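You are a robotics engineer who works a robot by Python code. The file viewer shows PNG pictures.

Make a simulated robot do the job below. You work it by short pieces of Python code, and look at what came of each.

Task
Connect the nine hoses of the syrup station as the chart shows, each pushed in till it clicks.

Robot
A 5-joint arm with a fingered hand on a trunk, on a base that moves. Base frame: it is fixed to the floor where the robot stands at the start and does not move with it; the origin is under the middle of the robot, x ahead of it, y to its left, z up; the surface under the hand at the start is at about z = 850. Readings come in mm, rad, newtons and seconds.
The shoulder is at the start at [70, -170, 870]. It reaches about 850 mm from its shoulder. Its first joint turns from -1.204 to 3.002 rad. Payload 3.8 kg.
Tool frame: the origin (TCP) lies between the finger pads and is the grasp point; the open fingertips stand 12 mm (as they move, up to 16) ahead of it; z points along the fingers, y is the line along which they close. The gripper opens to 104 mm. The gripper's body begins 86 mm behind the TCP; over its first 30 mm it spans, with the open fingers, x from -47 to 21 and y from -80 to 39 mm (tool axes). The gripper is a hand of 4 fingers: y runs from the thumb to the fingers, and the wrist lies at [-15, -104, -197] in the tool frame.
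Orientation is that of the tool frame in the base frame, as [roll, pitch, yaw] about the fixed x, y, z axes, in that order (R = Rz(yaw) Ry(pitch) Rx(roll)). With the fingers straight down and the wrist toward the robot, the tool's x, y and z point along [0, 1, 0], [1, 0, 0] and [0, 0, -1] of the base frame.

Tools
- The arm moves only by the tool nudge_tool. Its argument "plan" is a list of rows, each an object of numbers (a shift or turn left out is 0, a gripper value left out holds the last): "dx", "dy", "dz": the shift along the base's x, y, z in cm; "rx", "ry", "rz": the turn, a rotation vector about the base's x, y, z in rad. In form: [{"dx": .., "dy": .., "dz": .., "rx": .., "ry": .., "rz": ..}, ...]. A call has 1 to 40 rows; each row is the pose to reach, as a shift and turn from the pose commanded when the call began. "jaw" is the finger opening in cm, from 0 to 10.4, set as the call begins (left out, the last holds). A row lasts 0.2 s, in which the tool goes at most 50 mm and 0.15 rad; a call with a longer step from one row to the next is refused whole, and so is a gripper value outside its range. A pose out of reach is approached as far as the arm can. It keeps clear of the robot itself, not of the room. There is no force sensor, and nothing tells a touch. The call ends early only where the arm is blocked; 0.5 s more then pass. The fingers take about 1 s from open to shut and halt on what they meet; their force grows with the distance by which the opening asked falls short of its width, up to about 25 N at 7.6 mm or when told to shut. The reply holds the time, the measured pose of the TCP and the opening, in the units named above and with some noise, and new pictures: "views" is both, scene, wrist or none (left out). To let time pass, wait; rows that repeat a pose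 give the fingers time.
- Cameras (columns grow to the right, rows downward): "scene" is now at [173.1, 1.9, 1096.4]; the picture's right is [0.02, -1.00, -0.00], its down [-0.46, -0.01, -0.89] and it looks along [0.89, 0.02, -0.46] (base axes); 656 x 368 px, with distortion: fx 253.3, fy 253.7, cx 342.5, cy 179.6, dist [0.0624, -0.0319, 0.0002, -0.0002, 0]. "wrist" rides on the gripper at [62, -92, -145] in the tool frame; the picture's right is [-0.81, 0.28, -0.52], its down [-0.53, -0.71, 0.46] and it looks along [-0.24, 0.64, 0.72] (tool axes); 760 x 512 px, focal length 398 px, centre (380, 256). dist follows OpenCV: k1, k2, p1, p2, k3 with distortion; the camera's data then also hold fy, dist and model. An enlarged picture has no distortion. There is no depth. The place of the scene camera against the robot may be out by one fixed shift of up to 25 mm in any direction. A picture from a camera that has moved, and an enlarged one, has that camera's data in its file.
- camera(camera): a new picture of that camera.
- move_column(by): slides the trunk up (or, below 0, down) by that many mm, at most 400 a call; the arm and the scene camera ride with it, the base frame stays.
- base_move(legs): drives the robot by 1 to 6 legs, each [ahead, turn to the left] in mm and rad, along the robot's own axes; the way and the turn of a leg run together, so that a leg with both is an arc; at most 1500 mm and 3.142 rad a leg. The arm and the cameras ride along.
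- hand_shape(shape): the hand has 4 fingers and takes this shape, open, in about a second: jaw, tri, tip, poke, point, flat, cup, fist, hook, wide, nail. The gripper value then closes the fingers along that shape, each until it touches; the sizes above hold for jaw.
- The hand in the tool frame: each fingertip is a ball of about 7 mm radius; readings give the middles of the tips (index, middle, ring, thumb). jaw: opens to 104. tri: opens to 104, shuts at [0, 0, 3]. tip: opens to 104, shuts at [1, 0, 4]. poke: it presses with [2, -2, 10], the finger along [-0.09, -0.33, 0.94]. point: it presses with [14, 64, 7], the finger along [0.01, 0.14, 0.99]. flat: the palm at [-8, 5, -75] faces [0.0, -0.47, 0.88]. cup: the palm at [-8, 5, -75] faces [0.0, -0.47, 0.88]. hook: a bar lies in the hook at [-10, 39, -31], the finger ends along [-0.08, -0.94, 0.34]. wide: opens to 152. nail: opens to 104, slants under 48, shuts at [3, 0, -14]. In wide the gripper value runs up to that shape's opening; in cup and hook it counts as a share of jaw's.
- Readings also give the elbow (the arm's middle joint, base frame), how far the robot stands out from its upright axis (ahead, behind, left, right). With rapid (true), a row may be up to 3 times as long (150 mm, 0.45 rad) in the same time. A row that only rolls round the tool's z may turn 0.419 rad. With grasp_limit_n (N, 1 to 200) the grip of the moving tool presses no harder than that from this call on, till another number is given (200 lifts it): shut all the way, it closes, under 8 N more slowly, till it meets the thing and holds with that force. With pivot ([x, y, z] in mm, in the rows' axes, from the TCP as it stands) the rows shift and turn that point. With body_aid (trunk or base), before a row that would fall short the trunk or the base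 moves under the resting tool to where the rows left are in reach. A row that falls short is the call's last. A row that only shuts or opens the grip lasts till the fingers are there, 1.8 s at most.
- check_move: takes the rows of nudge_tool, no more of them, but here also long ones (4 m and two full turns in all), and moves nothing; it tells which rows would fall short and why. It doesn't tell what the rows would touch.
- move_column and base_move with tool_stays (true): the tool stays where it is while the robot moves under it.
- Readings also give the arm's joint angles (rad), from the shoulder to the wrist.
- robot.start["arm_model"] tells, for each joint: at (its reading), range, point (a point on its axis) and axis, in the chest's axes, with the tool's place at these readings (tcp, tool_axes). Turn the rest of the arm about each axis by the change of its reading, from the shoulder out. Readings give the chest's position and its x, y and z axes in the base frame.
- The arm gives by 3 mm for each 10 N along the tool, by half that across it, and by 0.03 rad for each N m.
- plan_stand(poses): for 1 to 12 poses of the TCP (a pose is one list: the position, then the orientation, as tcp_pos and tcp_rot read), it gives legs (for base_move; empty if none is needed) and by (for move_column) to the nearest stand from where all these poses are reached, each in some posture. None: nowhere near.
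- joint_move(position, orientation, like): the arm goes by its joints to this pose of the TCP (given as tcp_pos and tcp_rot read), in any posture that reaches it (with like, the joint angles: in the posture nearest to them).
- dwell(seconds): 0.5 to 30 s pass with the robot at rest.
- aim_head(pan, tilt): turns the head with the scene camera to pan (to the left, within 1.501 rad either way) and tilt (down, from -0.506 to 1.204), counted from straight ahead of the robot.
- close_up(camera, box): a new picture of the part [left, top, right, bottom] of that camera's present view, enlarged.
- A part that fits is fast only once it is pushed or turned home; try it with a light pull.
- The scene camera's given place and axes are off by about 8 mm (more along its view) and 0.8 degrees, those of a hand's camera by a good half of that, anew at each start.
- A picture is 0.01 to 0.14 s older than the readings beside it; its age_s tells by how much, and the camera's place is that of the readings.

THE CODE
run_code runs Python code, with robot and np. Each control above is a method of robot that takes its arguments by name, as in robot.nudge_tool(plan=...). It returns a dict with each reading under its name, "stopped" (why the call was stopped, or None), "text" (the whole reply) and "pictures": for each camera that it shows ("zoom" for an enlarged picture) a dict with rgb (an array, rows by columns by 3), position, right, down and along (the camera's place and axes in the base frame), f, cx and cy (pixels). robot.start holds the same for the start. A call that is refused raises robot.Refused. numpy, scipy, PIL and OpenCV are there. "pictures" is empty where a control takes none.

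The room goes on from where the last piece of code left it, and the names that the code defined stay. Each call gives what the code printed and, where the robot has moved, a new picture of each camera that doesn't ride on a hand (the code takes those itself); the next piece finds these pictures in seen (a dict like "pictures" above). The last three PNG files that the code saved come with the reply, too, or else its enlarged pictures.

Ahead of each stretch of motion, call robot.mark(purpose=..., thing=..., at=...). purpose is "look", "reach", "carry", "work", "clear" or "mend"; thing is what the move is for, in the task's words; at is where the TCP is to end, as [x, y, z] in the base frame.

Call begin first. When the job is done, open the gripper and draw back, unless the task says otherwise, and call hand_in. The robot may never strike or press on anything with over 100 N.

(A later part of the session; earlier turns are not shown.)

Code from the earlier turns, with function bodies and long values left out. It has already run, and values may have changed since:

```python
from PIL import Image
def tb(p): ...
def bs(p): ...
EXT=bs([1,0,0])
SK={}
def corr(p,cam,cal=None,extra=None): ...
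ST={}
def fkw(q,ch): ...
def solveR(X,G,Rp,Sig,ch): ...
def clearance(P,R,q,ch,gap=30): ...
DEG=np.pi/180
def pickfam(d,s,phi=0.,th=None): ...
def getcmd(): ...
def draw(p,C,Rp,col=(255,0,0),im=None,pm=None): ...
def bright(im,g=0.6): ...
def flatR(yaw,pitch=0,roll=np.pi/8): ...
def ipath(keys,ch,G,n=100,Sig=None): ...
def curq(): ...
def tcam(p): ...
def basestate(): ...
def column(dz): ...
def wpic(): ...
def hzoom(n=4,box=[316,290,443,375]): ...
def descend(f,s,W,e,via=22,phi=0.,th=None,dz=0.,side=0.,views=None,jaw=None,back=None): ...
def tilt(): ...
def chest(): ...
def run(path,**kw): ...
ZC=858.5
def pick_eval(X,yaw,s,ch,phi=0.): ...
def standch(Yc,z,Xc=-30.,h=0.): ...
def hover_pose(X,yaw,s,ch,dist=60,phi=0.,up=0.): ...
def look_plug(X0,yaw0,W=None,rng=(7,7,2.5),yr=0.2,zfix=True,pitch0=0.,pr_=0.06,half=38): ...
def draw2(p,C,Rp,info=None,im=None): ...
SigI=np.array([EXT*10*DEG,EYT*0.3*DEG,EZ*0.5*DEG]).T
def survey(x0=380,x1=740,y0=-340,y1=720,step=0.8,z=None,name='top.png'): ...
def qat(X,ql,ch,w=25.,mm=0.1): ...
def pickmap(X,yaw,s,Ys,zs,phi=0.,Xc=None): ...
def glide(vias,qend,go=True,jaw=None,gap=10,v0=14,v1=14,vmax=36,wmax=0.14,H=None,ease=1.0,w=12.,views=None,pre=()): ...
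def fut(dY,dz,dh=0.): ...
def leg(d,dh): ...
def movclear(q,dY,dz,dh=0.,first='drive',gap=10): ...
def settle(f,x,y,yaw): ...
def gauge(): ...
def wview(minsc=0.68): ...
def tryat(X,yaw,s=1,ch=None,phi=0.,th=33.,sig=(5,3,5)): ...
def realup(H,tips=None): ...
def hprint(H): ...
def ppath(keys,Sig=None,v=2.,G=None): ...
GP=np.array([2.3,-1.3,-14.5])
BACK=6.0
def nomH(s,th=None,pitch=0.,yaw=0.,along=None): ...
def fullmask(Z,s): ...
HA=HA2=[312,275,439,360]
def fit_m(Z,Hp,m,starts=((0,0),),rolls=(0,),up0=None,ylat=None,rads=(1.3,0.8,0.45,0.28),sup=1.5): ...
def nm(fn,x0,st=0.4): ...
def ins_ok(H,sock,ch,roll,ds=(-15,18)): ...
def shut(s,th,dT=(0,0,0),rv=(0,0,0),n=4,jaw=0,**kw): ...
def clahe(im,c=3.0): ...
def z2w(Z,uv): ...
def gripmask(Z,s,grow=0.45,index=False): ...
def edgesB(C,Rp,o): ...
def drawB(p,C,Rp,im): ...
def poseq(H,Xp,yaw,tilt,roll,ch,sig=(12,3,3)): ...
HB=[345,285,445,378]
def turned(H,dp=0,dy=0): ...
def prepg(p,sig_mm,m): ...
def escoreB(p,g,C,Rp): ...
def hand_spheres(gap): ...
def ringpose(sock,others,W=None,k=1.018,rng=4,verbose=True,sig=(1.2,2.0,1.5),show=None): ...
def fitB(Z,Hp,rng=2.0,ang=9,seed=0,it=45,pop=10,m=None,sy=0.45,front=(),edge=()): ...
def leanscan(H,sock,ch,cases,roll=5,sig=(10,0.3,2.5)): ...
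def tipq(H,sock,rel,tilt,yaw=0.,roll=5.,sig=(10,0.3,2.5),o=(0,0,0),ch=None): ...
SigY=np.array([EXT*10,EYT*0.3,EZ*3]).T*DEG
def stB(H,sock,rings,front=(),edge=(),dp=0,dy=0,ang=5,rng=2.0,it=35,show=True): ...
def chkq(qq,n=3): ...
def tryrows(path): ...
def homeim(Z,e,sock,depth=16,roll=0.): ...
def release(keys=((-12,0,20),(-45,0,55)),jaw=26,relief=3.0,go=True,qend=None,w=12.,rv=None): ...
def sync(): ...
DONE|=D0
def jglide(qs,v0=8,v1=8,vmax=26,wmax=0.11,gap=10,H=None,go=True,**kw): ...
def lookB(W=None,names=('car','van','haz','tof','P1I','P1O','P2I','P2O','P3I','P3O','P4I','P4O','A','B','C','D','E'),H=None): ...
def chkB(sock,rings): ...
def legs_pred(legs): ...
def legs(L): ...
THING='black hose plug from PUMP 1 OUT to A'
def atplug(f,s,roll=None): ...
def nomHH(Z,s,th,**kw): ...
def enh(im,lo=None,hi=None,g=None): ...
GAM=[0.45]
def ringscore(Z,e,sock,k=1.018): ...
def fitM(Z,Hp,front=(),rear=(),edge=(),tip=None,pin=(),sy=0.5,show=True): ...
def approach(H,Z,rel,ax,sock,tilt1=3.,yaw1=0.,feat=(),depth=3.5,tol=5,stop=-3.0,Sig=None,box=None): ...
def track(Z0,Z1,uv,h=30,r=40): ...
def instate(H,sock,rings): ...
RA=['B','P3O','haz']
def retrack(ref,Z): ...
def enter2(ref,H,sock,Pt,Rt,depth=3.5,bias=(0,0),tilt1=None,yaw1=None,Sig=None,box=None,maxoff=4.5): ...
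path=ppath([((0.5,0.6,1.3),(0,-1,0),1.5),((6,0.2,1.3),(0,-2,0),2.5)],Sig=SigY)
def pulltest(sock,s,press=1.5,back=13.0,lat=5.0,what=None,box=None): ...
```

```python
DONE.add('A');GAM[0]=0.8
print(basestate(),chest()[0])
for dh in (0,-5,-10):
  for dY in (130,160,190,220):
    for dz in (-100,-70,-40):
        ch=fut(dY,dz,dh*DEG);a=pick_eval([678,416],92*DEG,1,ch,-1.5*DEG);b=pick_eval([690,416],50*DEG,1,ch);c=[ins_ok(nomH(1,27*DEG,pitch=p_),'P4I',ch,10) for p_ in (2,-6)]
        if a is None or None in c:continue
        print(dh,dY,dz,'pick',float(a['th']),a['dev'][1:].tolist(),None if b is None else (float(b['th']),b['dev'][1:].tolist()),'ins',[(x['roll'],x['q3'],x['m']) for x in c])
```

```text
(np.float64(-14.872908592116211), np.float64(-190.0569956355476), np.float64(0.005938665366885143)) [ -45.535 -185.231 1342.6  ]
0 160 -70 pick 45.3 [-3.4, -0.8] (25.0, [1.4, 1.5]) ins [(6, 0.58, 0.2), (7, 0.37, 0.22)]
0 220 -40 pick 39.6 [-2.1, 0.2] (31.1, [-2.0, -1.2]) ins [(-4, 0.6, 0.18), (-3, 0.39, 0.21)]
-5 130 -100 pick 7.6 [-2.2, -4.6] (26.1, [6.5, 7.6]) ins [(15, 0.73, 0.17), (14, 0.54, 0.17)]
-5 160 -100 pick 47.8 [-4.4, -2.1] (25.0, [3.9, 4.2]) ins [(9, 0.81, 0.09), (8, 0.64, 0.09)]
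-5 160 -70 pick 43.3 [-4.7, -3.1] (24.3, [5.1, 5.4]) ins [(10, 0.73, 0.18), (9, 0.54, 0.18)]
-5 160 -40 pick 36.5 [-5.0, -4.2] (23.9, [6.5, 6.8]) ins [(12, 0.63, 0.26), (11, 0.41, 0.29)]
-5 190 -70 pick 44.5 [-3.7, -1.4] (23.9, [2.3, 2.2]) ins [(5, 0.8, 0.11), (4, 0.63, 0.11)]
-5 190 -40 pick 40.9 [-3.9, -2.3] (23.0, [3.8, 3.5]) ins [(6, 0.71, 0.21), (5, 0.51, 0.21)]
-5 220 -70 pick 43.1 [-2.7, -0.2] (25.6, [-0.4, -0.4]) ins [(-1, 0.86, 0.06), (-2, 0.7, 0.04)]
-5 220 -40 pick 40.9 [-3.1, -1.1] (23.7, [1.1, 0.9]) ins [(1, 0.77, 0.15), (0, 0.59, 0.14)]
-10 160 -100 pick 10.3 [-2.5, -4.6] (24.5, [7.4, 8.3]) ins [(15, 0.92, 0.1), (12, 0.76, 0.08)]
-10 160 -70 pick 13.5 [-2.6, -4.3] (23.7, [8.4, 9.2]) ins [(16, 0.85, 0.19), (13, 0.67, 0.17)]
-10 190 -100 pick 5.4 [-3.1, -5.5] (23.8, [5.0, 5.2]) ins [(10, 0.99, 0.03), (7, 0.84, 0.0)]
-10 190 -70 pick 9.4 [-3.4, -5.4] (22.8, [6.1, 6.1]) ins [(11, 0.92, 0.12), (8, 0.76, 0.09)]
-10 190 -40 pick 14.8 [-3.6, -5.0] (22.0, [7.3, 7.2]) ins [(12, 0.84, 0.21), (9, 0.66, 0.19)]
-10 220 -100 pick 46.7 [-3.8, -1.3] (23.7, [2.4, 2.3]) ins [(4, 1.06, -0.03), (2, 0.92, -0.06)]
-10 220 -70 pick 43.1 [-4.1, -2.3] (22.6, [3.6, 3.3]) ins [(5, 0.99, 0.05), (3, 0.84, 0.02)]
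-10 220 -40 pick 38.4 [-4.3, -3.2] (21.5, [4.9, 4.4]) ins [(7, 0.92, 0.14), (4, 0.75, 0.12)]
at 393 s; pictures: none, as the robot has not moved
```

```python
Ys=np.arange(-30,241,30);zs=np.arange(1240,1421,30)
print('yaw 90');pickmap([678,416],90*DEG,1,Ys,zs,phi=-1.5*DEG)
print('yaw 52');pickmap([690,416],52*DEG,1,Ys,zs)
for Yc,z in ((90,1330),(120,1330),(90,1300),(120,1360)):
    ch=standch(Yc,z,-15);print(Yc,z)
    for yw in (50,65,80,92):tryat([688,410,859],yw,ch=ch,th=24,sig=(4,1.5,2))
```

```text
yaw 90
       -30    0   30   60   90  120  150  180  210  240
 1240    .    .    .    .    .    .    .    .    .    .
 1270    .    .    .    .    .    .    .    .    .    .
 1300    .    .    .    .    .    .    .    .    .    .
 1330    .    .    .    .    .    .    .    .    .    .
 1360    .    .    .    .  7.7  3.4    .    .    .    .
 1390    .    .    .  9.5  6.0  2.7  0.6  0.1    .    .
 1420    .    .    .  6.0  4.0  1.9  0.4  0.0  1.2  4.2
yaw 52
       -30    0   30   60   90  120  150  180  210  240
 1240  0.5    .    .    .    .    .    .    .    .    .
 1270  1.1  6.9    .    .    .    .    .    .    .    .
 1300  9.4  0.3    .    .    .    .    .    .    .    .
 1330    .  3.1  1.7    .    .    .    .    .    .    .
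 1360    .    .  1.2  1.8  7.4    .    .    .    .    .
 1390    .    .    .  1.1  0.8  4.1  7.5    .    .    .
 1420    .    .    .    .  2.3  0.1  1.3  3.0    .    .
90 1330
[688, 410, 859] 50 theta 36 roll -2 yaw 50 [-0.16  0.9   1.18 -1.13  2.58] m 0.42 (4.2, 'thDist', 'table')
[688, 410, 859] 65 theta 37 roll -2 yaw 65 [-0.35  0.98  1.23 -0.85  2.59] m 0.41 (4.3, 'thDist', 'table')
[688, 410, 859] 80 theta 36 roll -2 yaw 81 [-0.46  1.05  1.2  -0.55  2.54] m 0.46 (-3.4, 'idxPIP', 'rack')
[688, 410, 859] 92 theta 35 roll -2 yaw 92 [-0.5   1.08  1.12 -0.31  2.44] m 0.56 (-7.5, 'idxPIP', 'rack')
120 1330
[688, 410, 859] 50 theta 39 roll -2 yaw 50 [-0.32  0.95  1.26 -1.09  2.74] m 0.26 (3.7, 'ringPIP', 'table')
[688, 410, 859] 65 theta 37 roll -2 yaw 66 [-0.5   1.04  1.29 -0.81  2.73] m 0.27 (4.0, 'idxPIP', 'rack')
[688, 410, 859] 80 theta 34 roll -1 yaw 81 [-0.61  1.11  1.25 -0.54  2.66] m 0.35 (-3.9, 'idxPIP', 'rack')
[688, 410, 859] 92 theta 31 roll -1 yaw 92 [-0.64  1.14  1.18 -0.32  2.54] m 0.46 (-7.8, 'idxPIP', 'rack')
90 1300
[688, 410, 859] 50 theta 41 roll -3 yaw 50 [-0.26  0.97  1.31 -1.16  2.71] m 0.29 (2.6, 'ringPIP', 'table')
[688, 410, 859] 65 theta 41 roll -2 yaw 66 [-0.47  1.08  1.34 -0.87  2.76] m 0.24 (2.3, 'ringPIP', 'table')
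[688, 410, 859] 80 theta 37 roll -1 yaw 81 [-0.61  1.18  1.3  -0.57  2.73] m 0.27 (-3.8, 'idxPIP', 'rack')
[688, 410, 859] 92 theta 34 roll -1 yaw 93 [-0.67  1.22  1.24 -0.35  2.64] m 0.36 (-7.9, 'idxPIP', 'rack')
120 1360
[688, 410, 859] 50 theta 34 roll -2 yaw 50 [-0.22  0.88  1.12 -1.04  2.61] m 0.40 (4.6, 'thDist', 'table')
[688, 410, 859] 65 theta 34 roll -2 yaw 65 [-0.37  0.94  1.16 -0.78  2.57] m 0.43 (3.6, 'idxPIP', 'rack')
[688, 410, 859] 80 theta 33 roll -1 yaw 80 [-0.46  0.99  1.13 -0.51  2.48] m 0.53 (-3.8, 'idxPIP', 'rack')
[688, 410, 859] 92 theta 32 roll -2 yaw 92 [-0.49  1.02  1.05 -0.27  2.36] m 0.64 (-7.5, 'idxPIP', 'rack')
at 393 s; pictures: none, as the robot has not moved
```

```python
robot.mark(purpose='clear',thing='black hose plug in A',at=[float(v) for v in bs([630,130,960])])
ch2=fut(300,35);hv,fin=hover_pose([690,416],55*DEG,1,ch2,dist=50,up=0);print(hv['q'].round(2))
qe=qat((620,110,965),hv['q']*0.4+0.6*curq(),chest());print(qe.round(2))
p_=release(keys=((-12,0,18),(-45,0,45)),qend=qe,relief=2.5,go=False);print(movclear(qe,300,35,gap=26))
```

```text
[-0.46  0.99  1.34 -1.01  2.81]
[-0.75  1.38  1.77 -1.25  1.35]
rows 7 min clear (19.3, 'ringPIP', 'mix') min margin 0.41
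   [714. 119. 897.] [-0.57  1.2   1.11 -0.11  0.57] theta 43 [-0.08  1.   -0.06] (4.6, 'ringKn', 'mix')
   [712. 119. 901.] [-0.6   1.23  1.16 -0.17  0.62] theta 43 [-0.05  1.   -0.07] (7.2, 'ringKn', 'mix')
   [705. 120. 911.] [-0.67  1.29  1.26 -0.32  0.71] theta 44 [ 0.01  1.   -0.1 ] (13.6, 'ringPIP', 'mix')
   [698. 120. 919.] [-0.7   1.32  1.34 -0.47  0.79] theta 45 [ 0.09  0.99 -0.1 ] (19.3, 'ringPIP', 'mix')
   [690. 120. 926.] [-0.71  1.34  1.42 -0.62  0.86] theta 45 [ 0.18  0.98 -0.08] (27.9, 'ringPIP', 'mix')
   [679. 120. 935.] [-0.72  1.35  1.49 -0.77  0.94] theta 45 [ 0.27  0.96 -0.04] (38.9, 'thDist', 'bootA')
   [665. 119. 944.] [-0.72  1.36  1.57 -0.92  1.05] theta 44 [0.37 0.93 0.02] (48.3, 'thDist', 'bootA')
   [648. 118. 952.] [-0.73  1.37  1.66 -1.07  1.18] theta 42 [0.47 0.88 0.09] (61.0, 'idxDIP', 'bootA')
   [629. 114. 959.] [-0.74  1.37  1.75 -1.21  1.31] theta 40 [0.55 0.82 0.17] (72.3, 'idxDIP', 'bootA')
   [622. 113. 961.] [-0.75  1.38  1.77 -1.25  1.35] theta 39 [0.57 0.8  0.19] (76.2, 'idxDIP', 'bootA')
every row is in reach
(62.8, 'idxPIP', 'bootvan')
at 393 s; pictures: scene
```

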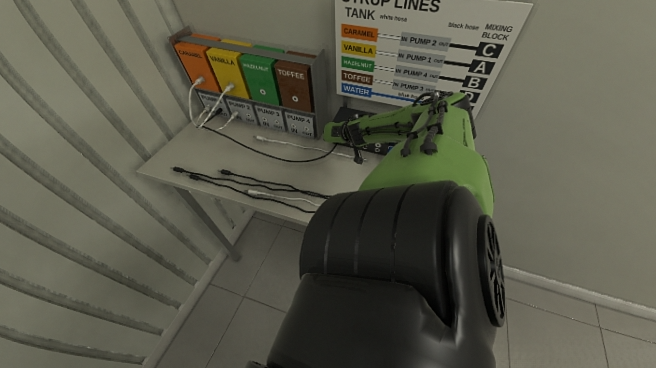

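```python
r=release(keys=((-12,0,18),(-45,0,45)),qend=qe,relief=2.5)
THING='white hose plug to PUMP 4 IN'
robot.mark(purpose='reach',thing=THING,at=[float(v) for v in bs([690,412,ZC-12])])
leg(285,0);column(42);sync()
for yw in (52,72,92):tryat([688,410,859],yw,th=27,sig=(4,1.5,2))
hv,fin=hover_pose([690,416],55*DEG,1,chest(),dist=50,up=0);print(hv['q'].round(2))
p_=glide([],hv['q'],go=False,gap=26,v0=20,v1=14,vmax=36)
```

```text
rows 7 min clear (19.3, 'ringPIP', 'mix') min margin 0.41
t 395.7 tcp [632.4 107.9 952.6] err [-1.  -0.4  0.1] [0. 0. 2.] gap 25.4 trunk+0 stopped: None
   push 1 N, side lean 0.1
t 398.0 base [-19.256  95.377   0.003] tcp [633.3 392.1 952. ] tcp-cmd (array([0.3, 1.2, 0.1]), array([-2., -1.,  2.])) gap 25.4 None
t 399.1 chest z 1384.3 tcp [634.2 389.8 994.7] tcp-cmd (array([1. , 0. , 0.5]), array([-1.,  0.,  1.])) None
cmd drift [-0.   1.1 -0. ]
[688, 410, 859] 52 theta 29 roll -1 yaw 52 [-0.02  0.81  0.9  -0.96  2.39] m 0.61 (5.4, 'thDist', 'table')
[688, 410, 859] 72 theta 32 roll -1 yaw 72 [-0.21  0.87  0.96 -0.61  2.33] m 0.67 (-0.3, 'idxPIP', 'rack')
[688, 410, 859] 92 theta 35 roll -2 yaw 91 [-0.26  0.9   0.83 -0.17  2.18] m 0.80 (-7.1, 'idxPIP', 'rack')
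[-0.34  0.94  1.27 -1.02  2.69]
rows 14 min clear (24.3, 'idxPIP', 'rack') min margin 0.31
   [ 624.  395. 1000.] [-0.73  1.36  1.76 -1.24  1.39]  [0.6  0.77 0.22]
   [631. 394. 985.] [-0.68  1.29  1.7  -1.21  1.58]  [0.73 0.61 0.31]
   [638. 394. 971.] [-0.62  1.22  1.64 -1.18  1.77]  [0.84 0.41 0.36]
   [645. 393. 956.] [-0.57  1.15  1.57 -1.15  1.96]  [0.91 0.19 0.36]
   [652. 393. 942.] [-0.51  1.09  1.5  -1.12  2.15]  [ 0.95 -0.04  0.32]
   [660. 392. 927.] [-0.45  1.03  1.42 -1.09  2.35]  [ 0.94 -0.26  0.24]
   [667. 392. 912.] [-0.39  0.97  1.34 -1.05  2.55]  [ 0.88 -0.46  0.12]
   [672. 391. 902.] [-0.34  0.94  1.27 -1.02  2.69]  [ 0.82 -0.57  0.03]
at 399 s; pictures: scene
```

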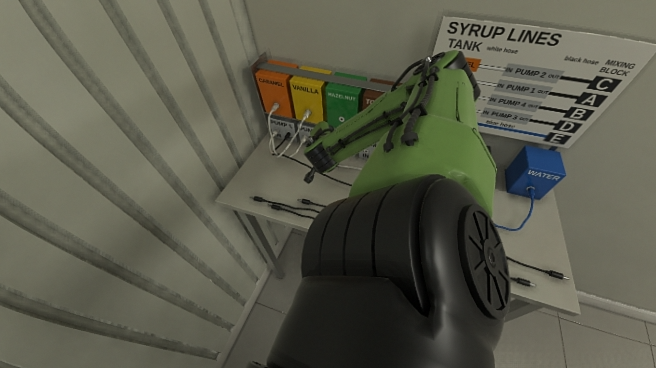

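```python
r=glide([],hv['q'],gap=26,v0=20,v1=14,vmax=36,jaw=28)
W,e=wview(0.65);pw=corr(W,'wrist',extra=e)
Zp=hzoom(2,[385,165,510,290]);Image.fromarray(np.hstack([bright(W['rgb']),enh(Zp['rgb'],g=0.6)])).save('w.png')
f=look_plug([688,416],90*DEG,W=W,half=32,rng=(9,9,2.5));Image.fromarray(f['im']).save('z.png');print(ST['tips'])
```

```text
rows 14 min clear (24.3, 'idxPIP', 'rack') min margin 0.31
t 402.9 tcp [676.2 395.7 889.1] err [-1.  -0.4 -0.1] [-2. -0. -5.] gap 27.6 trunk+0 stopped: None
   push 0 N, side lean 0.0
W120  P2O:0.79(1.0,-0.4) P3I:0.80(1.0,-0.4) P3O:0.79(1.0,-0.4)
W120 rings 3 extra [-1.  -0.9 -1.5 -0.3 -0.6  0.3] cost 1.5
W121  P2O:0.79(1.0,-0.4) P3I:0.80(1.0,-0.4) P3O:0.79(1.0,-0.4)
W121 rings 3 extra [-1.  -0.9 -1.5 -0.3 -0.6  0.3] cost 1.5
plug at [680.2 413.4 858.7] yaw 93.9 pitch -0.4 roll 18.6 score 0.26
[[  2.1  21.7 -13.1]
 [ -8.8  -4.5 -46.4]
 [-24.5  -7.1 -56. ]
 [  1.8 -21.9 -15.4]]
at 403 s; pictures: scene, w.png, z.png
```

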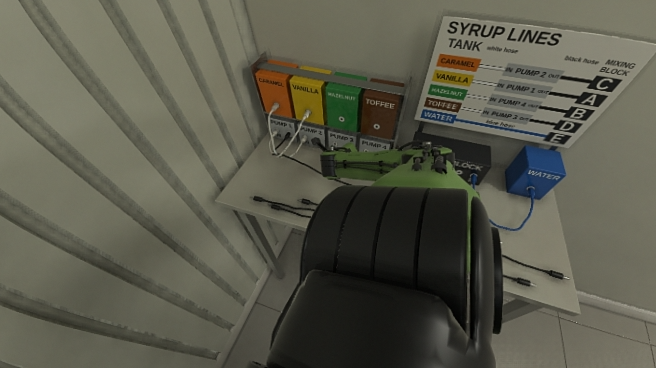

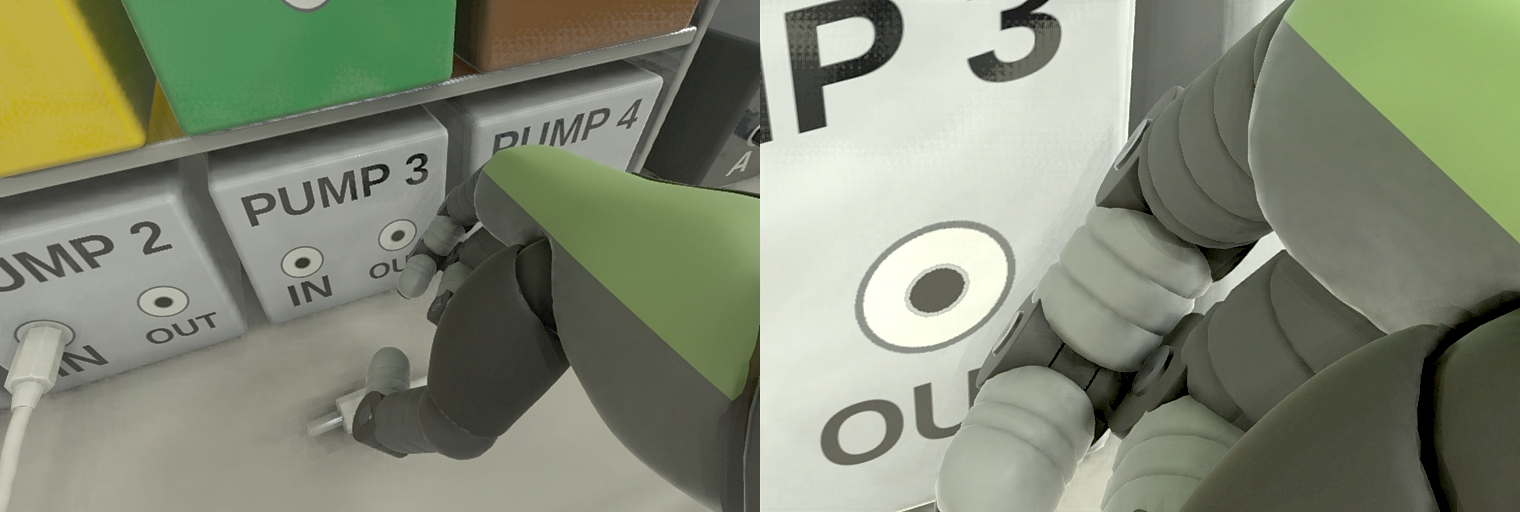

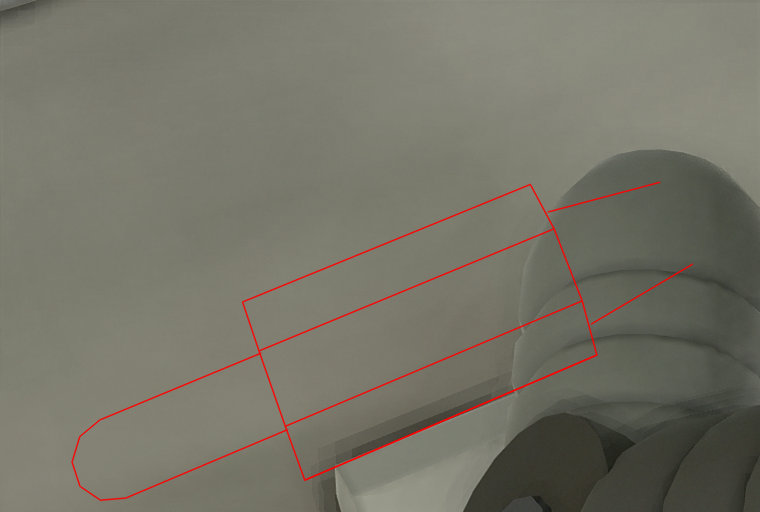

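```python
import inspect
print(HA,HB,SK.keys(),basestate(),curq())
```

```text
[312, 275, 439, 360] [345, 285, 445, 378] dict_keys(['car', 'P1I', 'P1O', 'van', 'P2I', 'P2O', 'haz', 'P3I', 'P3O', 'tof', 'P4I', 'P4O', 'A', 'B', 'C', 'D', 'E', 'wat']) (np.float64(-19.315652239142814), np.float64(94.45749350145016), np.float64(0.002073896160207589)) [-0.345  0.939  1.276 -1.025  2.69 ]
at 403 s; pictures: none, as the robot has not moved
```

```python
T=survey()
W,e=wview(0.62)
Image.fromarray(bright(W['rgb'])).save('w.png')
S=robot.camera(camera='scene')['pictures']['scene']
Image.fromarray(bright(S['rgb'])).resize((1312,736)).save('s.png')
```

```text
survey rings 6 [ 0.1 -0.8 -0.5  3.9 -1.1 -1.3] pixel->table: X=740-0.8*v, Y=720-0.8*u
W123  P2O:0.79(1.0,-0.4) P3I:0.81(1.0,-0.4) P3O:0.79(1.0,-0.4)
W123 rings 3 extra [-1.  -0.9 -1.5 -0.3 -0.6  0.3] cost 1.5
at 403 s; pictures: top.png, w.png, s.png
```

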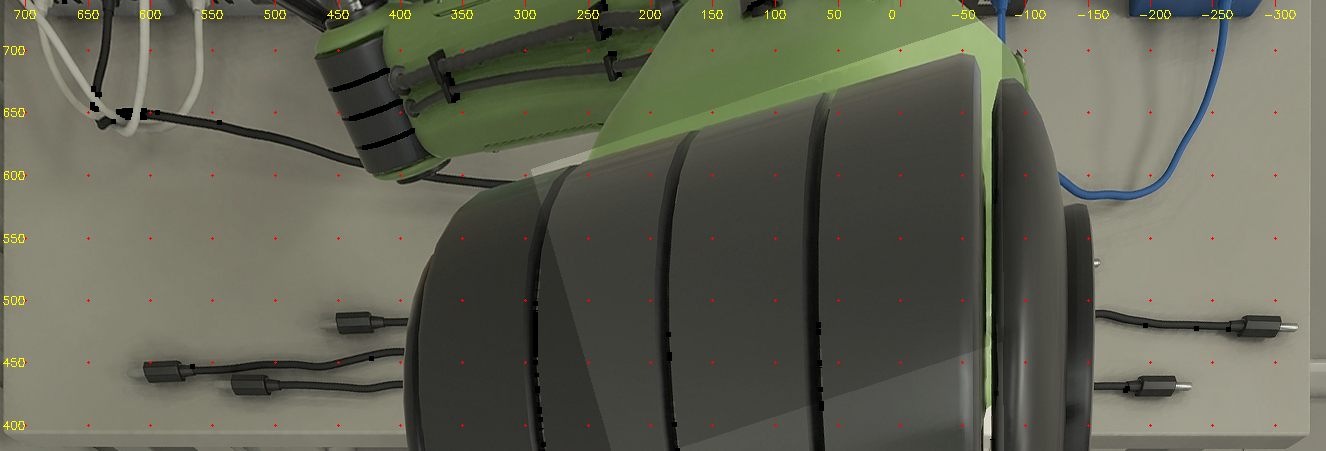

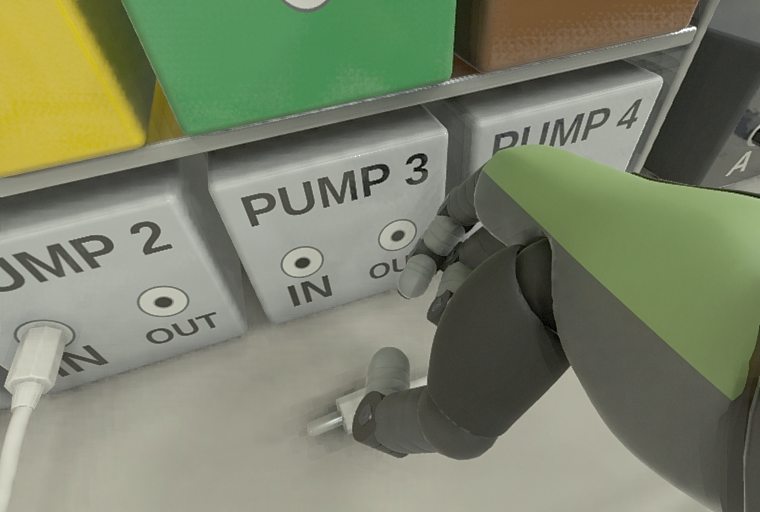

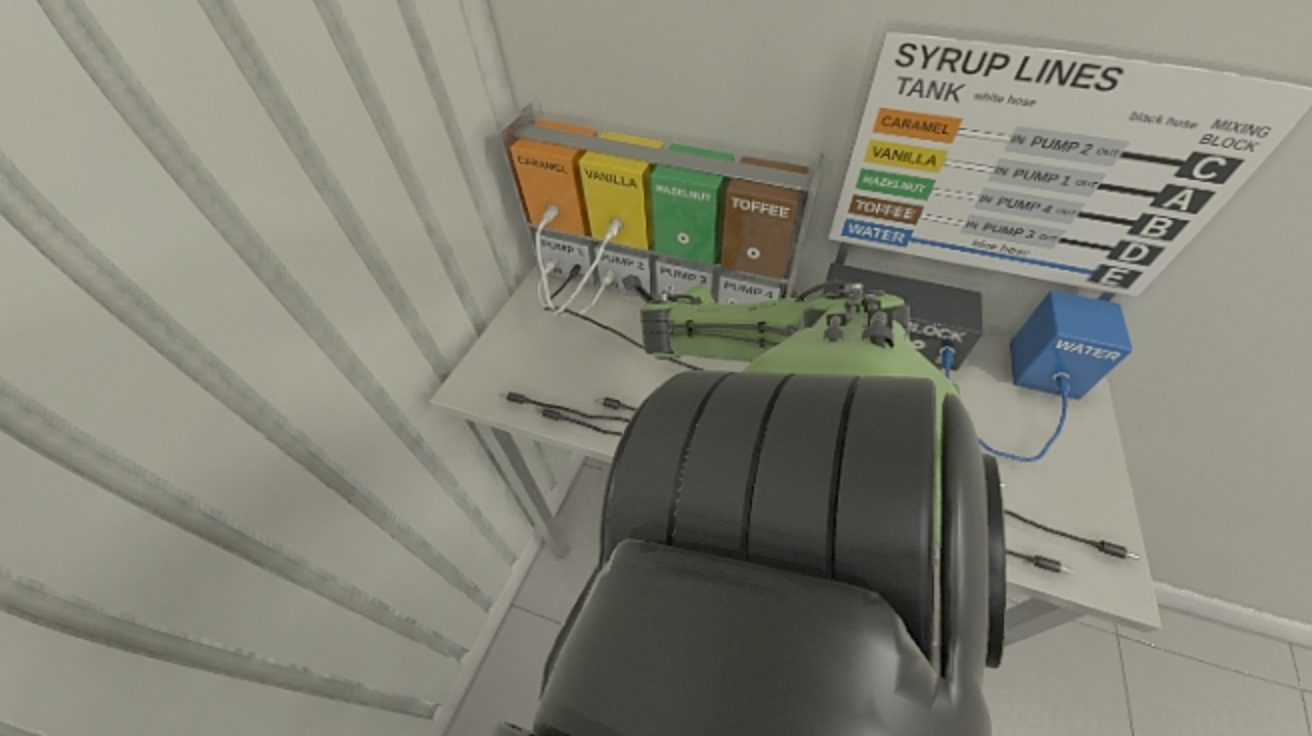

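```python
Z=hzoom(2,[290,350,450,458]);p=corr(Z,'wrist',extra=e)
im=enh(Z['rgb'])
C=bs([664,411,ZC]);R=flatR(94*DEG)
im2=draw(p,C,R,im=im.copy())
Image.fromarray(np.hstack([im,im2])).save('w.png')
for X in ([664,411],):
    print(pick_eval(X,94*DEG,1,chest(),-1.5*DEG))
for th in (25,30,35): tryat([664,405,ZC],94,th=th,phi=-1.5)
```

```text
{'cost': np.float64(4.41239079506402), 'th': np.float64(30.4), 'dev': array([-5.4, -1.1, -0.2]), 'q': array([-0.37,  0.92,  1.01, -0.3 ,  2.18]), 'cl': (3.6, 'thDist', 'table')}
[664, 405, 858.5] 94 theta 28 roll -4 yaw 94 [-0.36  0.92  1.03 -0.36  2.16] m 0.79 (3.6, 'thDist', 'table')
[664, 405, 858.5] 94 theta 31 roll -2 yaw 94 [-0.37  0.92  1.   -0.28  2.19] m 0.78 (4.1, 'thDist', 'table')
[664, 405, 858.5] 94 theta 34 roll -1 yaw 94 [-0.37  0.92  0.97 -0.2   2.22] m 0.78 (4.6, 'thDist', 'table')
at 403 s; pictures: w.png
```

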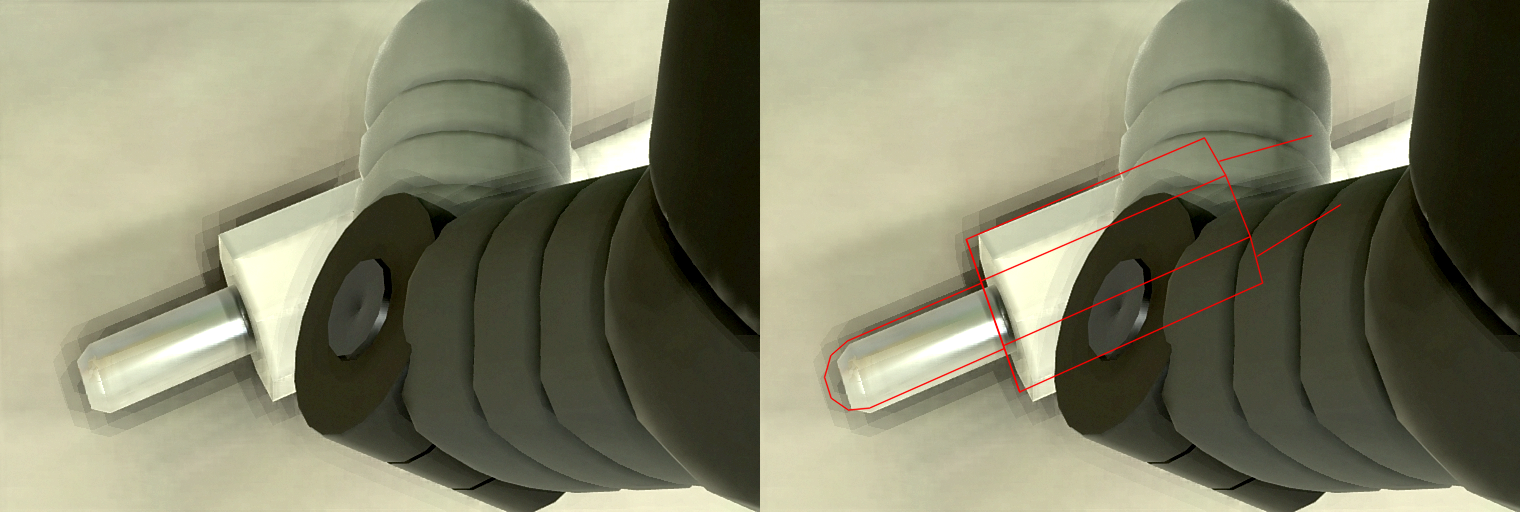

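```python
f=look_plug([663.7,409.8],94*DEG,rng=(2,2,1.5),yr=0.07)
Image.fromarray(f['im']).save('w.png')
print(tb(ST['P']+ST['R']@GP),tb(ST['R'][:,0]),tb(ST['R'][:,2]))
```

```text
W124  P2O:0.79(1.0,-0.4) P3I:0.80(1.0,-0.4) P3O:0.79(1.0,-0.4)
W124 rings 3 extra [-1.  -0.9 -1.5 -0.3 -0.6  0.3] cost 1.5
plug at [663.1 410.1 859.1] yaw 93.1 pitch -1.2 roll 39.5 score 0.80
[670.873 391.039 902.042] [0.446 0.664 0.6  ] [ 0.362  0.479 -0.8  ]
at 403 s; pictures: w.png
```

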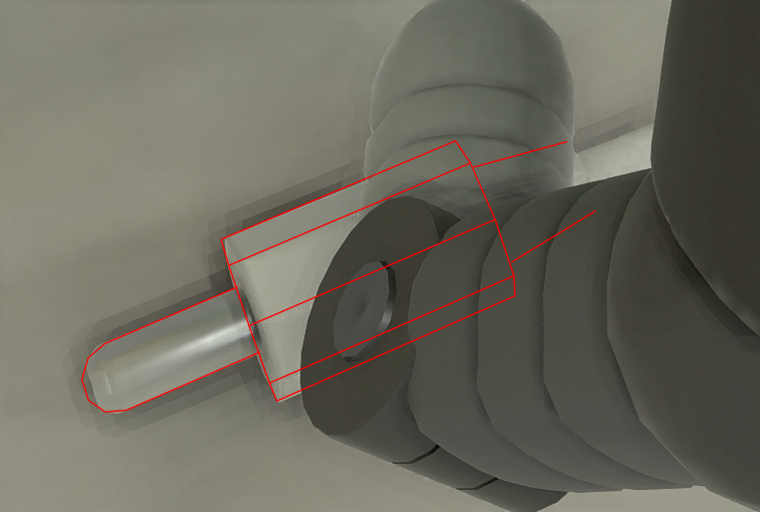

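```python
settle(f,663.1,410.1,93.1*DEG)
d=f['R'][:,0];fam=pickfam(d,1,-1.5*DEG,30*DEG);X=f['C']-d*BACK;ch=chest();Pc,Rc=getcmd()
fin=solveR(X,GP,*fam,ch);v=solveR(X-fin['R'][:,2]*20,GP,*fam,ch)
dense=ipath([(Pc+Rc@GP,Rc),(v['X'],v['R']),(X,fin['R'])],ch,GP,n=40,Sig=fam[1])
for p_ in dense[::5]:print(tb(p_['X']).round(0),p_['q'].round(2),clearance(p_['P'],p_['R'],p_['q'],ch,24))
```

```text
[672. 391. 902.] [-0.34  0.94  1.28 -1.02  2.69] (24.6, 'idxPIP', 'rack')
[670. 391. 900.] [-0.4   0.97  1.29 -0.93  2.66] (22.8, 'idxPIP', 'rack')
[667. 392. 897.] [-0.45  0.99  1.29 -0.83  2.61] (21.0, 'idxPIP', 'rack')
[666. 392. 893.] [-0.48  1.    1.27 -0.73  2.56] (19.3, 'idxPIP', 'rack')
[665. 392. 888.] [-0.5   1.01  1.24 -0.61  2.49] (17.7, 'idxPIP', 'rack')
[664. 393. 882.] [-0.5   1.01  1.19 -0.48  2.41] (16.2, 'idxPIP', 'rack')
[663. 394. 875.] [-0.49  0.99  1.12 -0.34  2.32] (14.8, 'idxPIP', 'rack')
[663. 398. 867.] [-0.43  0.96  1.06 -0.32  2.27] (12.5, 'thDist', 'table')
at 403 s; pictures: none, as the robot has not moved
```

```python
robot.mark(purpose='reach',thing=THING,at=[float(v) for v in fin['P']])
th,r=descend(f,1,f['W'],f['e'],via=20,phi=-1.5*DEG,th=30*DEG,dz=0.6,side=0,jaw=24)
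W,e=atplug(f,1)
```

```text
theta 31.5 dev [-1.5 -0.3 -0.1] off [ 1.2 -2.8  0.2] q [-0.37  0.92  1.01 -0.3   2.21]
rows 9 min clear (4.4, 'thDist', 'table') min margin 0.32
t 405.0 tcp [663.3 412.7 845.5] err [-0.3  0.2  0.1] [-4. -3.  2.] gap 24.4 trunk+0 stopped: None
   push 2 N, side lean 0.0
W125  P2O:0.79(1.4,-0.4) P3I:0.78(1.2,-0.4)
W125 rings 2 extra [-0.4 -1.2  0.3  0.2 -1.1 -0.1] cost 1.1
tips rel plug (along,left,z): [[-3.8, -19.9, 0.8], [-4.5, 19.8, -0.5]]
tips [[2.8, 19.6, -13.6], [2.1, -20.1, -14.0]] gap 24.4
at 405 s; pictures: scene, w.png
```

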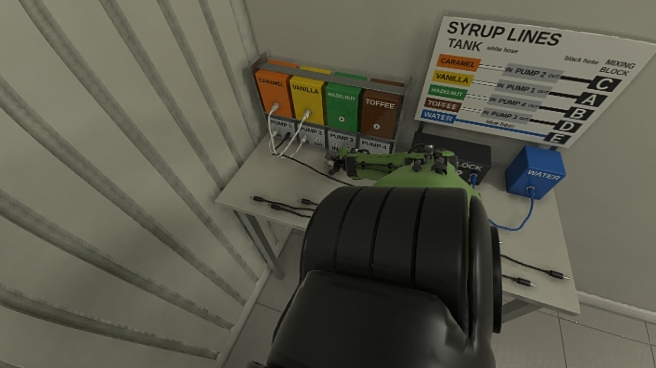

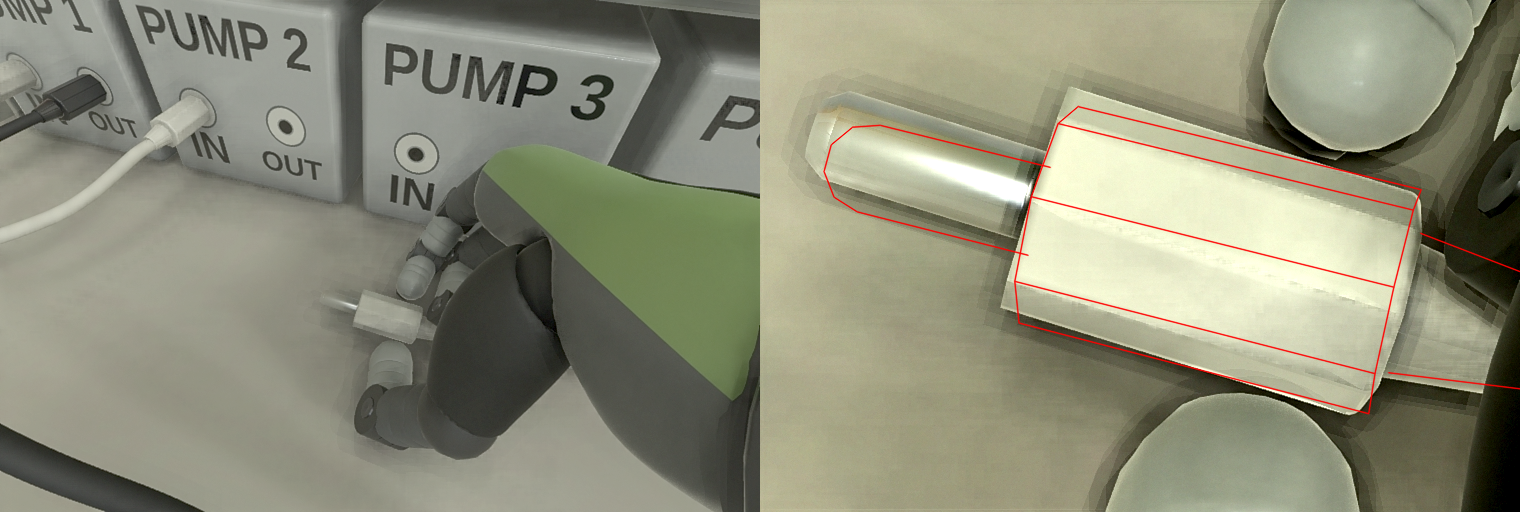

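```python
Z=shut(1,th,dT=(0.3,-1.3,-0.3))
H=fit_m(Z,nomHH(Z,1,th),fullmask(Z,1),starts=((0,0),(-5,5),(-5,-5)),rolls=(0,22));hprint(H);realup(H)
Image.fromarray(np.hstack([draw2(tcam(Z),H['C'],H['R'],H['info'],im=enh(Z['rgb'])),enh(Z['rgb'])])).save('w.png')
```

```text
u [-0.1 -0.   0. ]
t 406.6 tcp [664.5 411.3 845.4] err [0.6 0.1 0.3] [-4. -3. -1.] gap 9.6 trunk+0 stopped: None
   push -1 N, side lean 0.1
tips [[3.8, 10.4, -14.1], [3.5, -13.4, -15.5]] gap 9.6
merits [np.float64(7.7), np.float64(7.6), np.float64(7.6), np.float64(6.2), np.float64(3.7), np.float64(2.1)]
in hand: along,side,up [6.17 1.59 1.57] pitch,yaw,roll [-7.6  3.8 19. ] merit 7.7 tip [34.8 -4.8 -0.9]
tips rel. plug (along, side, up): index [ -5.6 -13.   -0.4] thumb [-4.9 10.9  0.6]
at 407 s; pictures: scene, w.png
```

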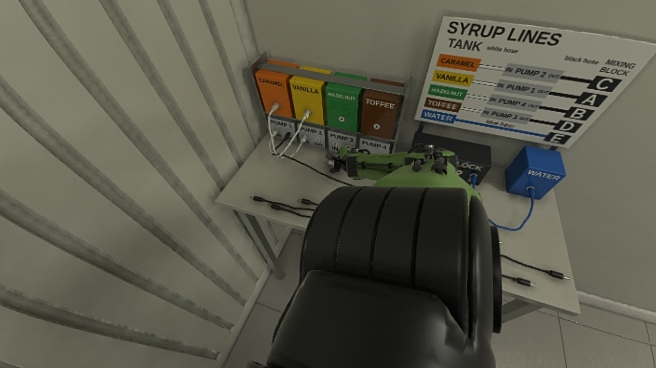

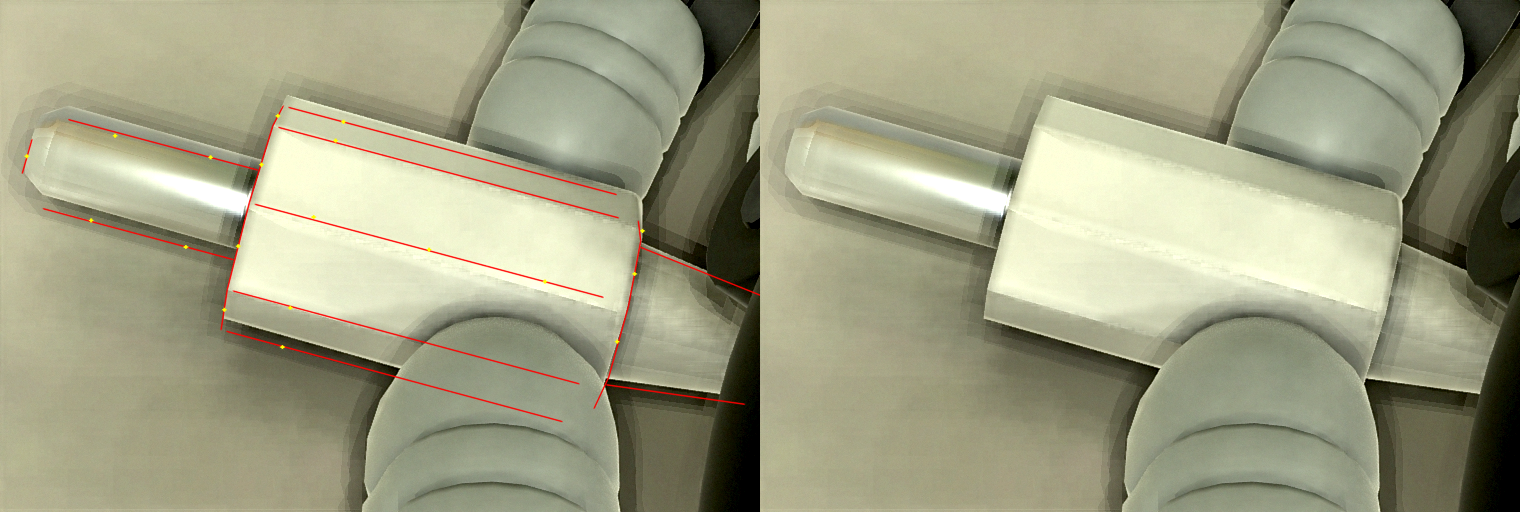

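```python
H=fitM(Z,H,front=[(288,96),(277,126),(250,207),(229,290),(223,317)],edge=[(400,127),(460,143),(330,349),(390,366)],pin=[(120,118),(220,146),(100,209),(200,236)])
Image.fromarray(H['im']).save('w.png')
T=survey()
W=wpic();pw=corr(W,'wrist',extra=e)
def rayw(p,uv):
    d=p['along']+p['right']*(uv[0]-p['cx'])/p['f']+p['down']*(uv[1]-p['cy'])/p['f'];return p['position'],d/np.linalg.norm(d)
for uv in [(0,443),(90,478),(170,508)]:
    o,d=rayw(pw,uv);print(uv,[tb(o+d*(z-o[2])/d[2]).round(0).tolist() for z in (855,880,900,920)])
print('scene cam',tb(T[0]['position']))
```

```text
cost [np.float64(2.3), np.float64(2.3), np.float64(2.3), np.float64(2.3)] tip sd [0.22 0.38 0.56]
in hand: along,side,up [6.23 0.74 1.17] pitch,yaw,roll [-9.2  3.3 11.2] merit 10.0 tip [35.  -3.7 -1.3]
tips rel. plug (along, side, up): index [ -5.5 -12.1   0.2] thumb [-4.9 11.7  1.1]
survey rings 5 [-0.5 -1.7 -1.5  0.5 -0.6  0.5] pixel->table: X=740-0.8*v, Y=720-0.8*u
(0, 443) [[575.0, 516.0, 855.0], [575.0, 493.0, 880.0], [574.0, 475.0, 900.0], [574.0, 456.0, 920.0]]
(90, 478) [[577.0, 480.0, 855.0], [576.0, 463.0, 880.0], [575.0, 450.0, 900.0], [574.0, 437.0, 920.0]]
(170, 508) [[578.0, 450.0, 855.0], [577.0, 439.0, 880.0], [576.0, 430.0, 900.0], [575.0, 421.0, 920.0]]
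scene cam [  75.83   180.291 1553.241]
at 407 s; pictures: w.png, top.png
```

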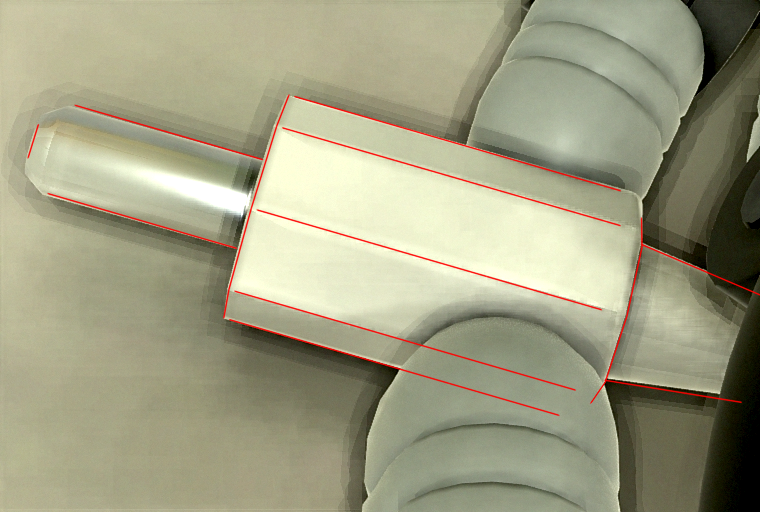

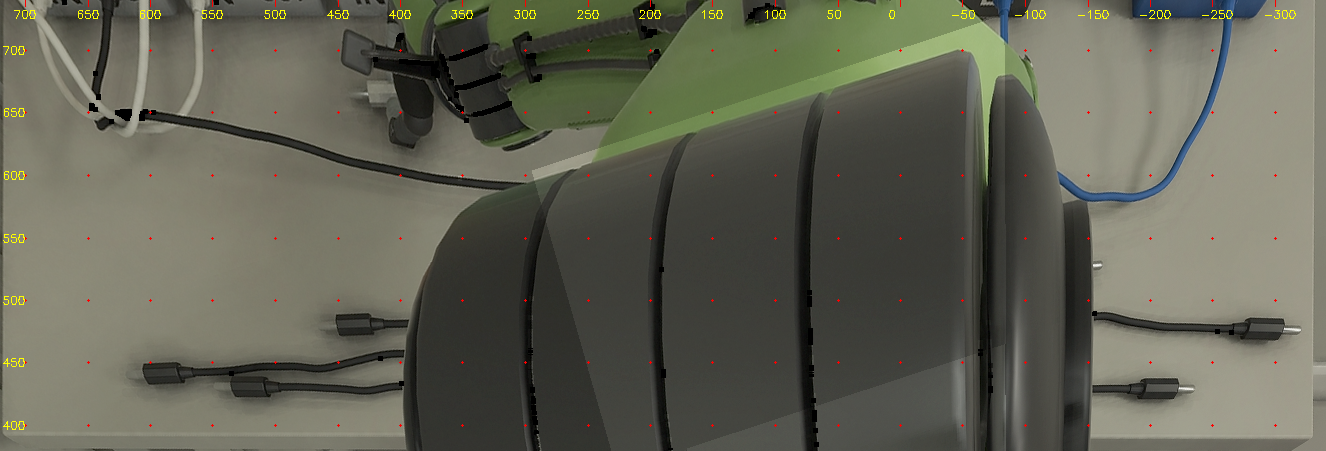

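```python
Hn=nomH(1,th,pitch=-8*DEG,yaw=2*DEG);Hn=H
for dz in (-50,-70,-90,-110):
    for dY in (-90,-120,-150,-180):
        print(dz,dY,leanscan(H,'P4I',fut(dY,dz),[(-10,6),(3,3),(16,5)],roll=8))
```

```text
-50 -90 r  1 y-0.1 q3 0.52 m 0.26 cl 32 | none | r  6 y-0.1 q3 0.31 m 0.27 cl  5
-50 -120 r  7 y-0.0 q3 0.47 m 0.25 cl 34 | none | none
-50 -150 none | none | none
-50 -180 none | none | none
-70 -90 r -1 y-0.2 q3 0.60 m 0.27 cl 32 | r  2 y-0.2 q3 0.44 m 0.34 cl 12 | r  4 y-0.1 q3 0.41 m 0.33 cl  4
-70 -120 r  5 y-0.1 q3 0.55 m 0.26 cl 33 | r  7 y-0.0 q3 0.37 m 0.33 cl 12 | none
-70 -150 r 10 y 0.1 q3 0.48 m 0.25 cl 34 | none | none
-70 -180 none | none | none
-90 -90 r -2 y-0.2 q3 0.67 m 0.23 cl 32 | r  0 y-0.2 q3 0.52 m 0.32 cl 12 | r  2 y-0.2 q3 0.49 m 0.35 cl  4
-90 -120 r  3 y-0.1 q3 0.62 m 0.28 cl 33 | r  6 y-0.1 q3 0.46 m 0.35 cl 12 | r  8 y-0.0 q3 0.43 m 0.34 cl  5
-90 -150 r  9 y 0.0 q3 0.56 m 0.27 cl 34 | none | none
-90 -180 none | none | none
-110 -90 r -3 y-0.2 q3 0.73 m 0.16 cl 32 | r -2 y-0.3 q3 0.60 m 0.24 cl 12 | r  0 y-0.2 q3 0.56 m 0.30 cl  4
-110 -120 r  2 y-0.1 q3 0.68 m 0.23 cl 33 | r  4 y-0.1 q3 0.54 m 0.31 cl 12 | r  6 y-0.1 q3 0.51 m 0.35 cl  5
-110 -150 r  8 y-0.0 q3 0.62 m 0.29 cl 34 | r 10 y 0.1 q3 0.46 m 0.35 cl 13 | none
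-110 -180 none | none | none
at 407 s; pictures: none, as the robot has not moved
```

```python
ch=chest()
qf=poseq(H,[525,540,945],108,4,0,ch,sig=(8,6,8))
chn=fut(-110,-95)
qm=poseq(H,[625,305,893],8,6,4,chn)
P,R=fkw(qm['q'],ch);print('now at',tb(P+R@GP).round(0),clearance(P,R,qm['q'],ch,10))
print(movclear(qm['q'],-110,-95))
p1=glide([(660,412,884),(640,432,930),(590,480,955)],qf['q'],go=False,H=H,v0=8,v1=10,vmax=26,wmax=0.1)
print(tryrows(p1))
```

```text
[525, 540, 945] roll -7 tilt 5 yaw 107 [-0.24  0.88  1.6  -0.89  1.92] m 0.91 (88.8, 'thDist', 'table')
[625, 305, 893] roll -5 tilt 6 yaw 8 [ 0.32  0.8   1.05 -1.98  2.72] m 0.03 (37.7, 'thDist', 'table')
now at [625. 415. 988.] (70.2, 'thIP', 'bootvan')
(37.8, 'thDist', 'table')
rows 12 min clear (20.3, 'idxPIP', 'rack') min margin 0.58
   [662. 407. 864.] [-0.39  0.94  1.04 -0.31  2.22] [-0.13  0.98  0.15] [1.   0.07 0.04]
   [656. 418. 901.] [-0.51  1.06  1.23 -0.42  2.24] [-0.22  0.97  0.07] [0.98 0.16 0.1 ]
   [634. 439. 935.] [-0.57  1.15  1.45 -0.7   2.23] [-0.24  0.97 -0.04] [0.96 0.19 0.19]
   [602. 469. 953.] [-0.5   1.12  1.56 -0.84  2.15] [-0.25  0.97 -0.04] [0.96 0.2  0.21]
   [568. 501. 954.] [-0.39  1.03  1.6  -0.86  2.05] [-0.28  0.96  0.02] [0.96 0.22 0.18]
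   [536. 530. 949.] [-0.28  0.92  1.6  -0.89  1.95] [-0.29  0.95  0.07] [0.97 0.22 0.14]
   [525. 540. 945.] [-0.24  0.88  1.6  -0.89  1.92] [-0.29  0.95  0.09] [0.97 0.22 0.12]
every row is in reach
at 407 s; pictures: scene
```

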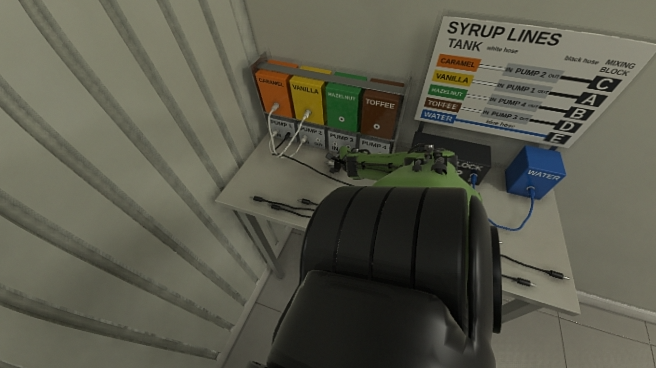

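```python
robot.mark(purpose='carry',thing=THING,at=[float(v) for v in qf['P']])
run(p1);gauge()
Z=hzoom(1,HA);W=wpic()
Image.fromarray(np.hstack([bright(W['rgb']),draw2(tcam(Z),H['C'],H['R'],None,im=enh(Z['rgb']))])).save('w.png')
T=survey()
```

```text
t 409.9 tcp [528.1 543.9 930.9] err [ 1.1 -1.4 -0.6] [-0.  1. -1.] gap 8.4 trunk+0 stopped: None
   push 0 N, side lean 0.0
tips [[2.1, 11.0, -12.4], [3.4, -14.1, -15.0]] gap 8.4
survey rings 9 [ 0.2 -1.7 -1.5  1.5 -0.8 -0.3] pixel->table: X=740-0.8*v, Y=720-0.8*u
at 410 s; pictures: scene, w.png, top.png
```

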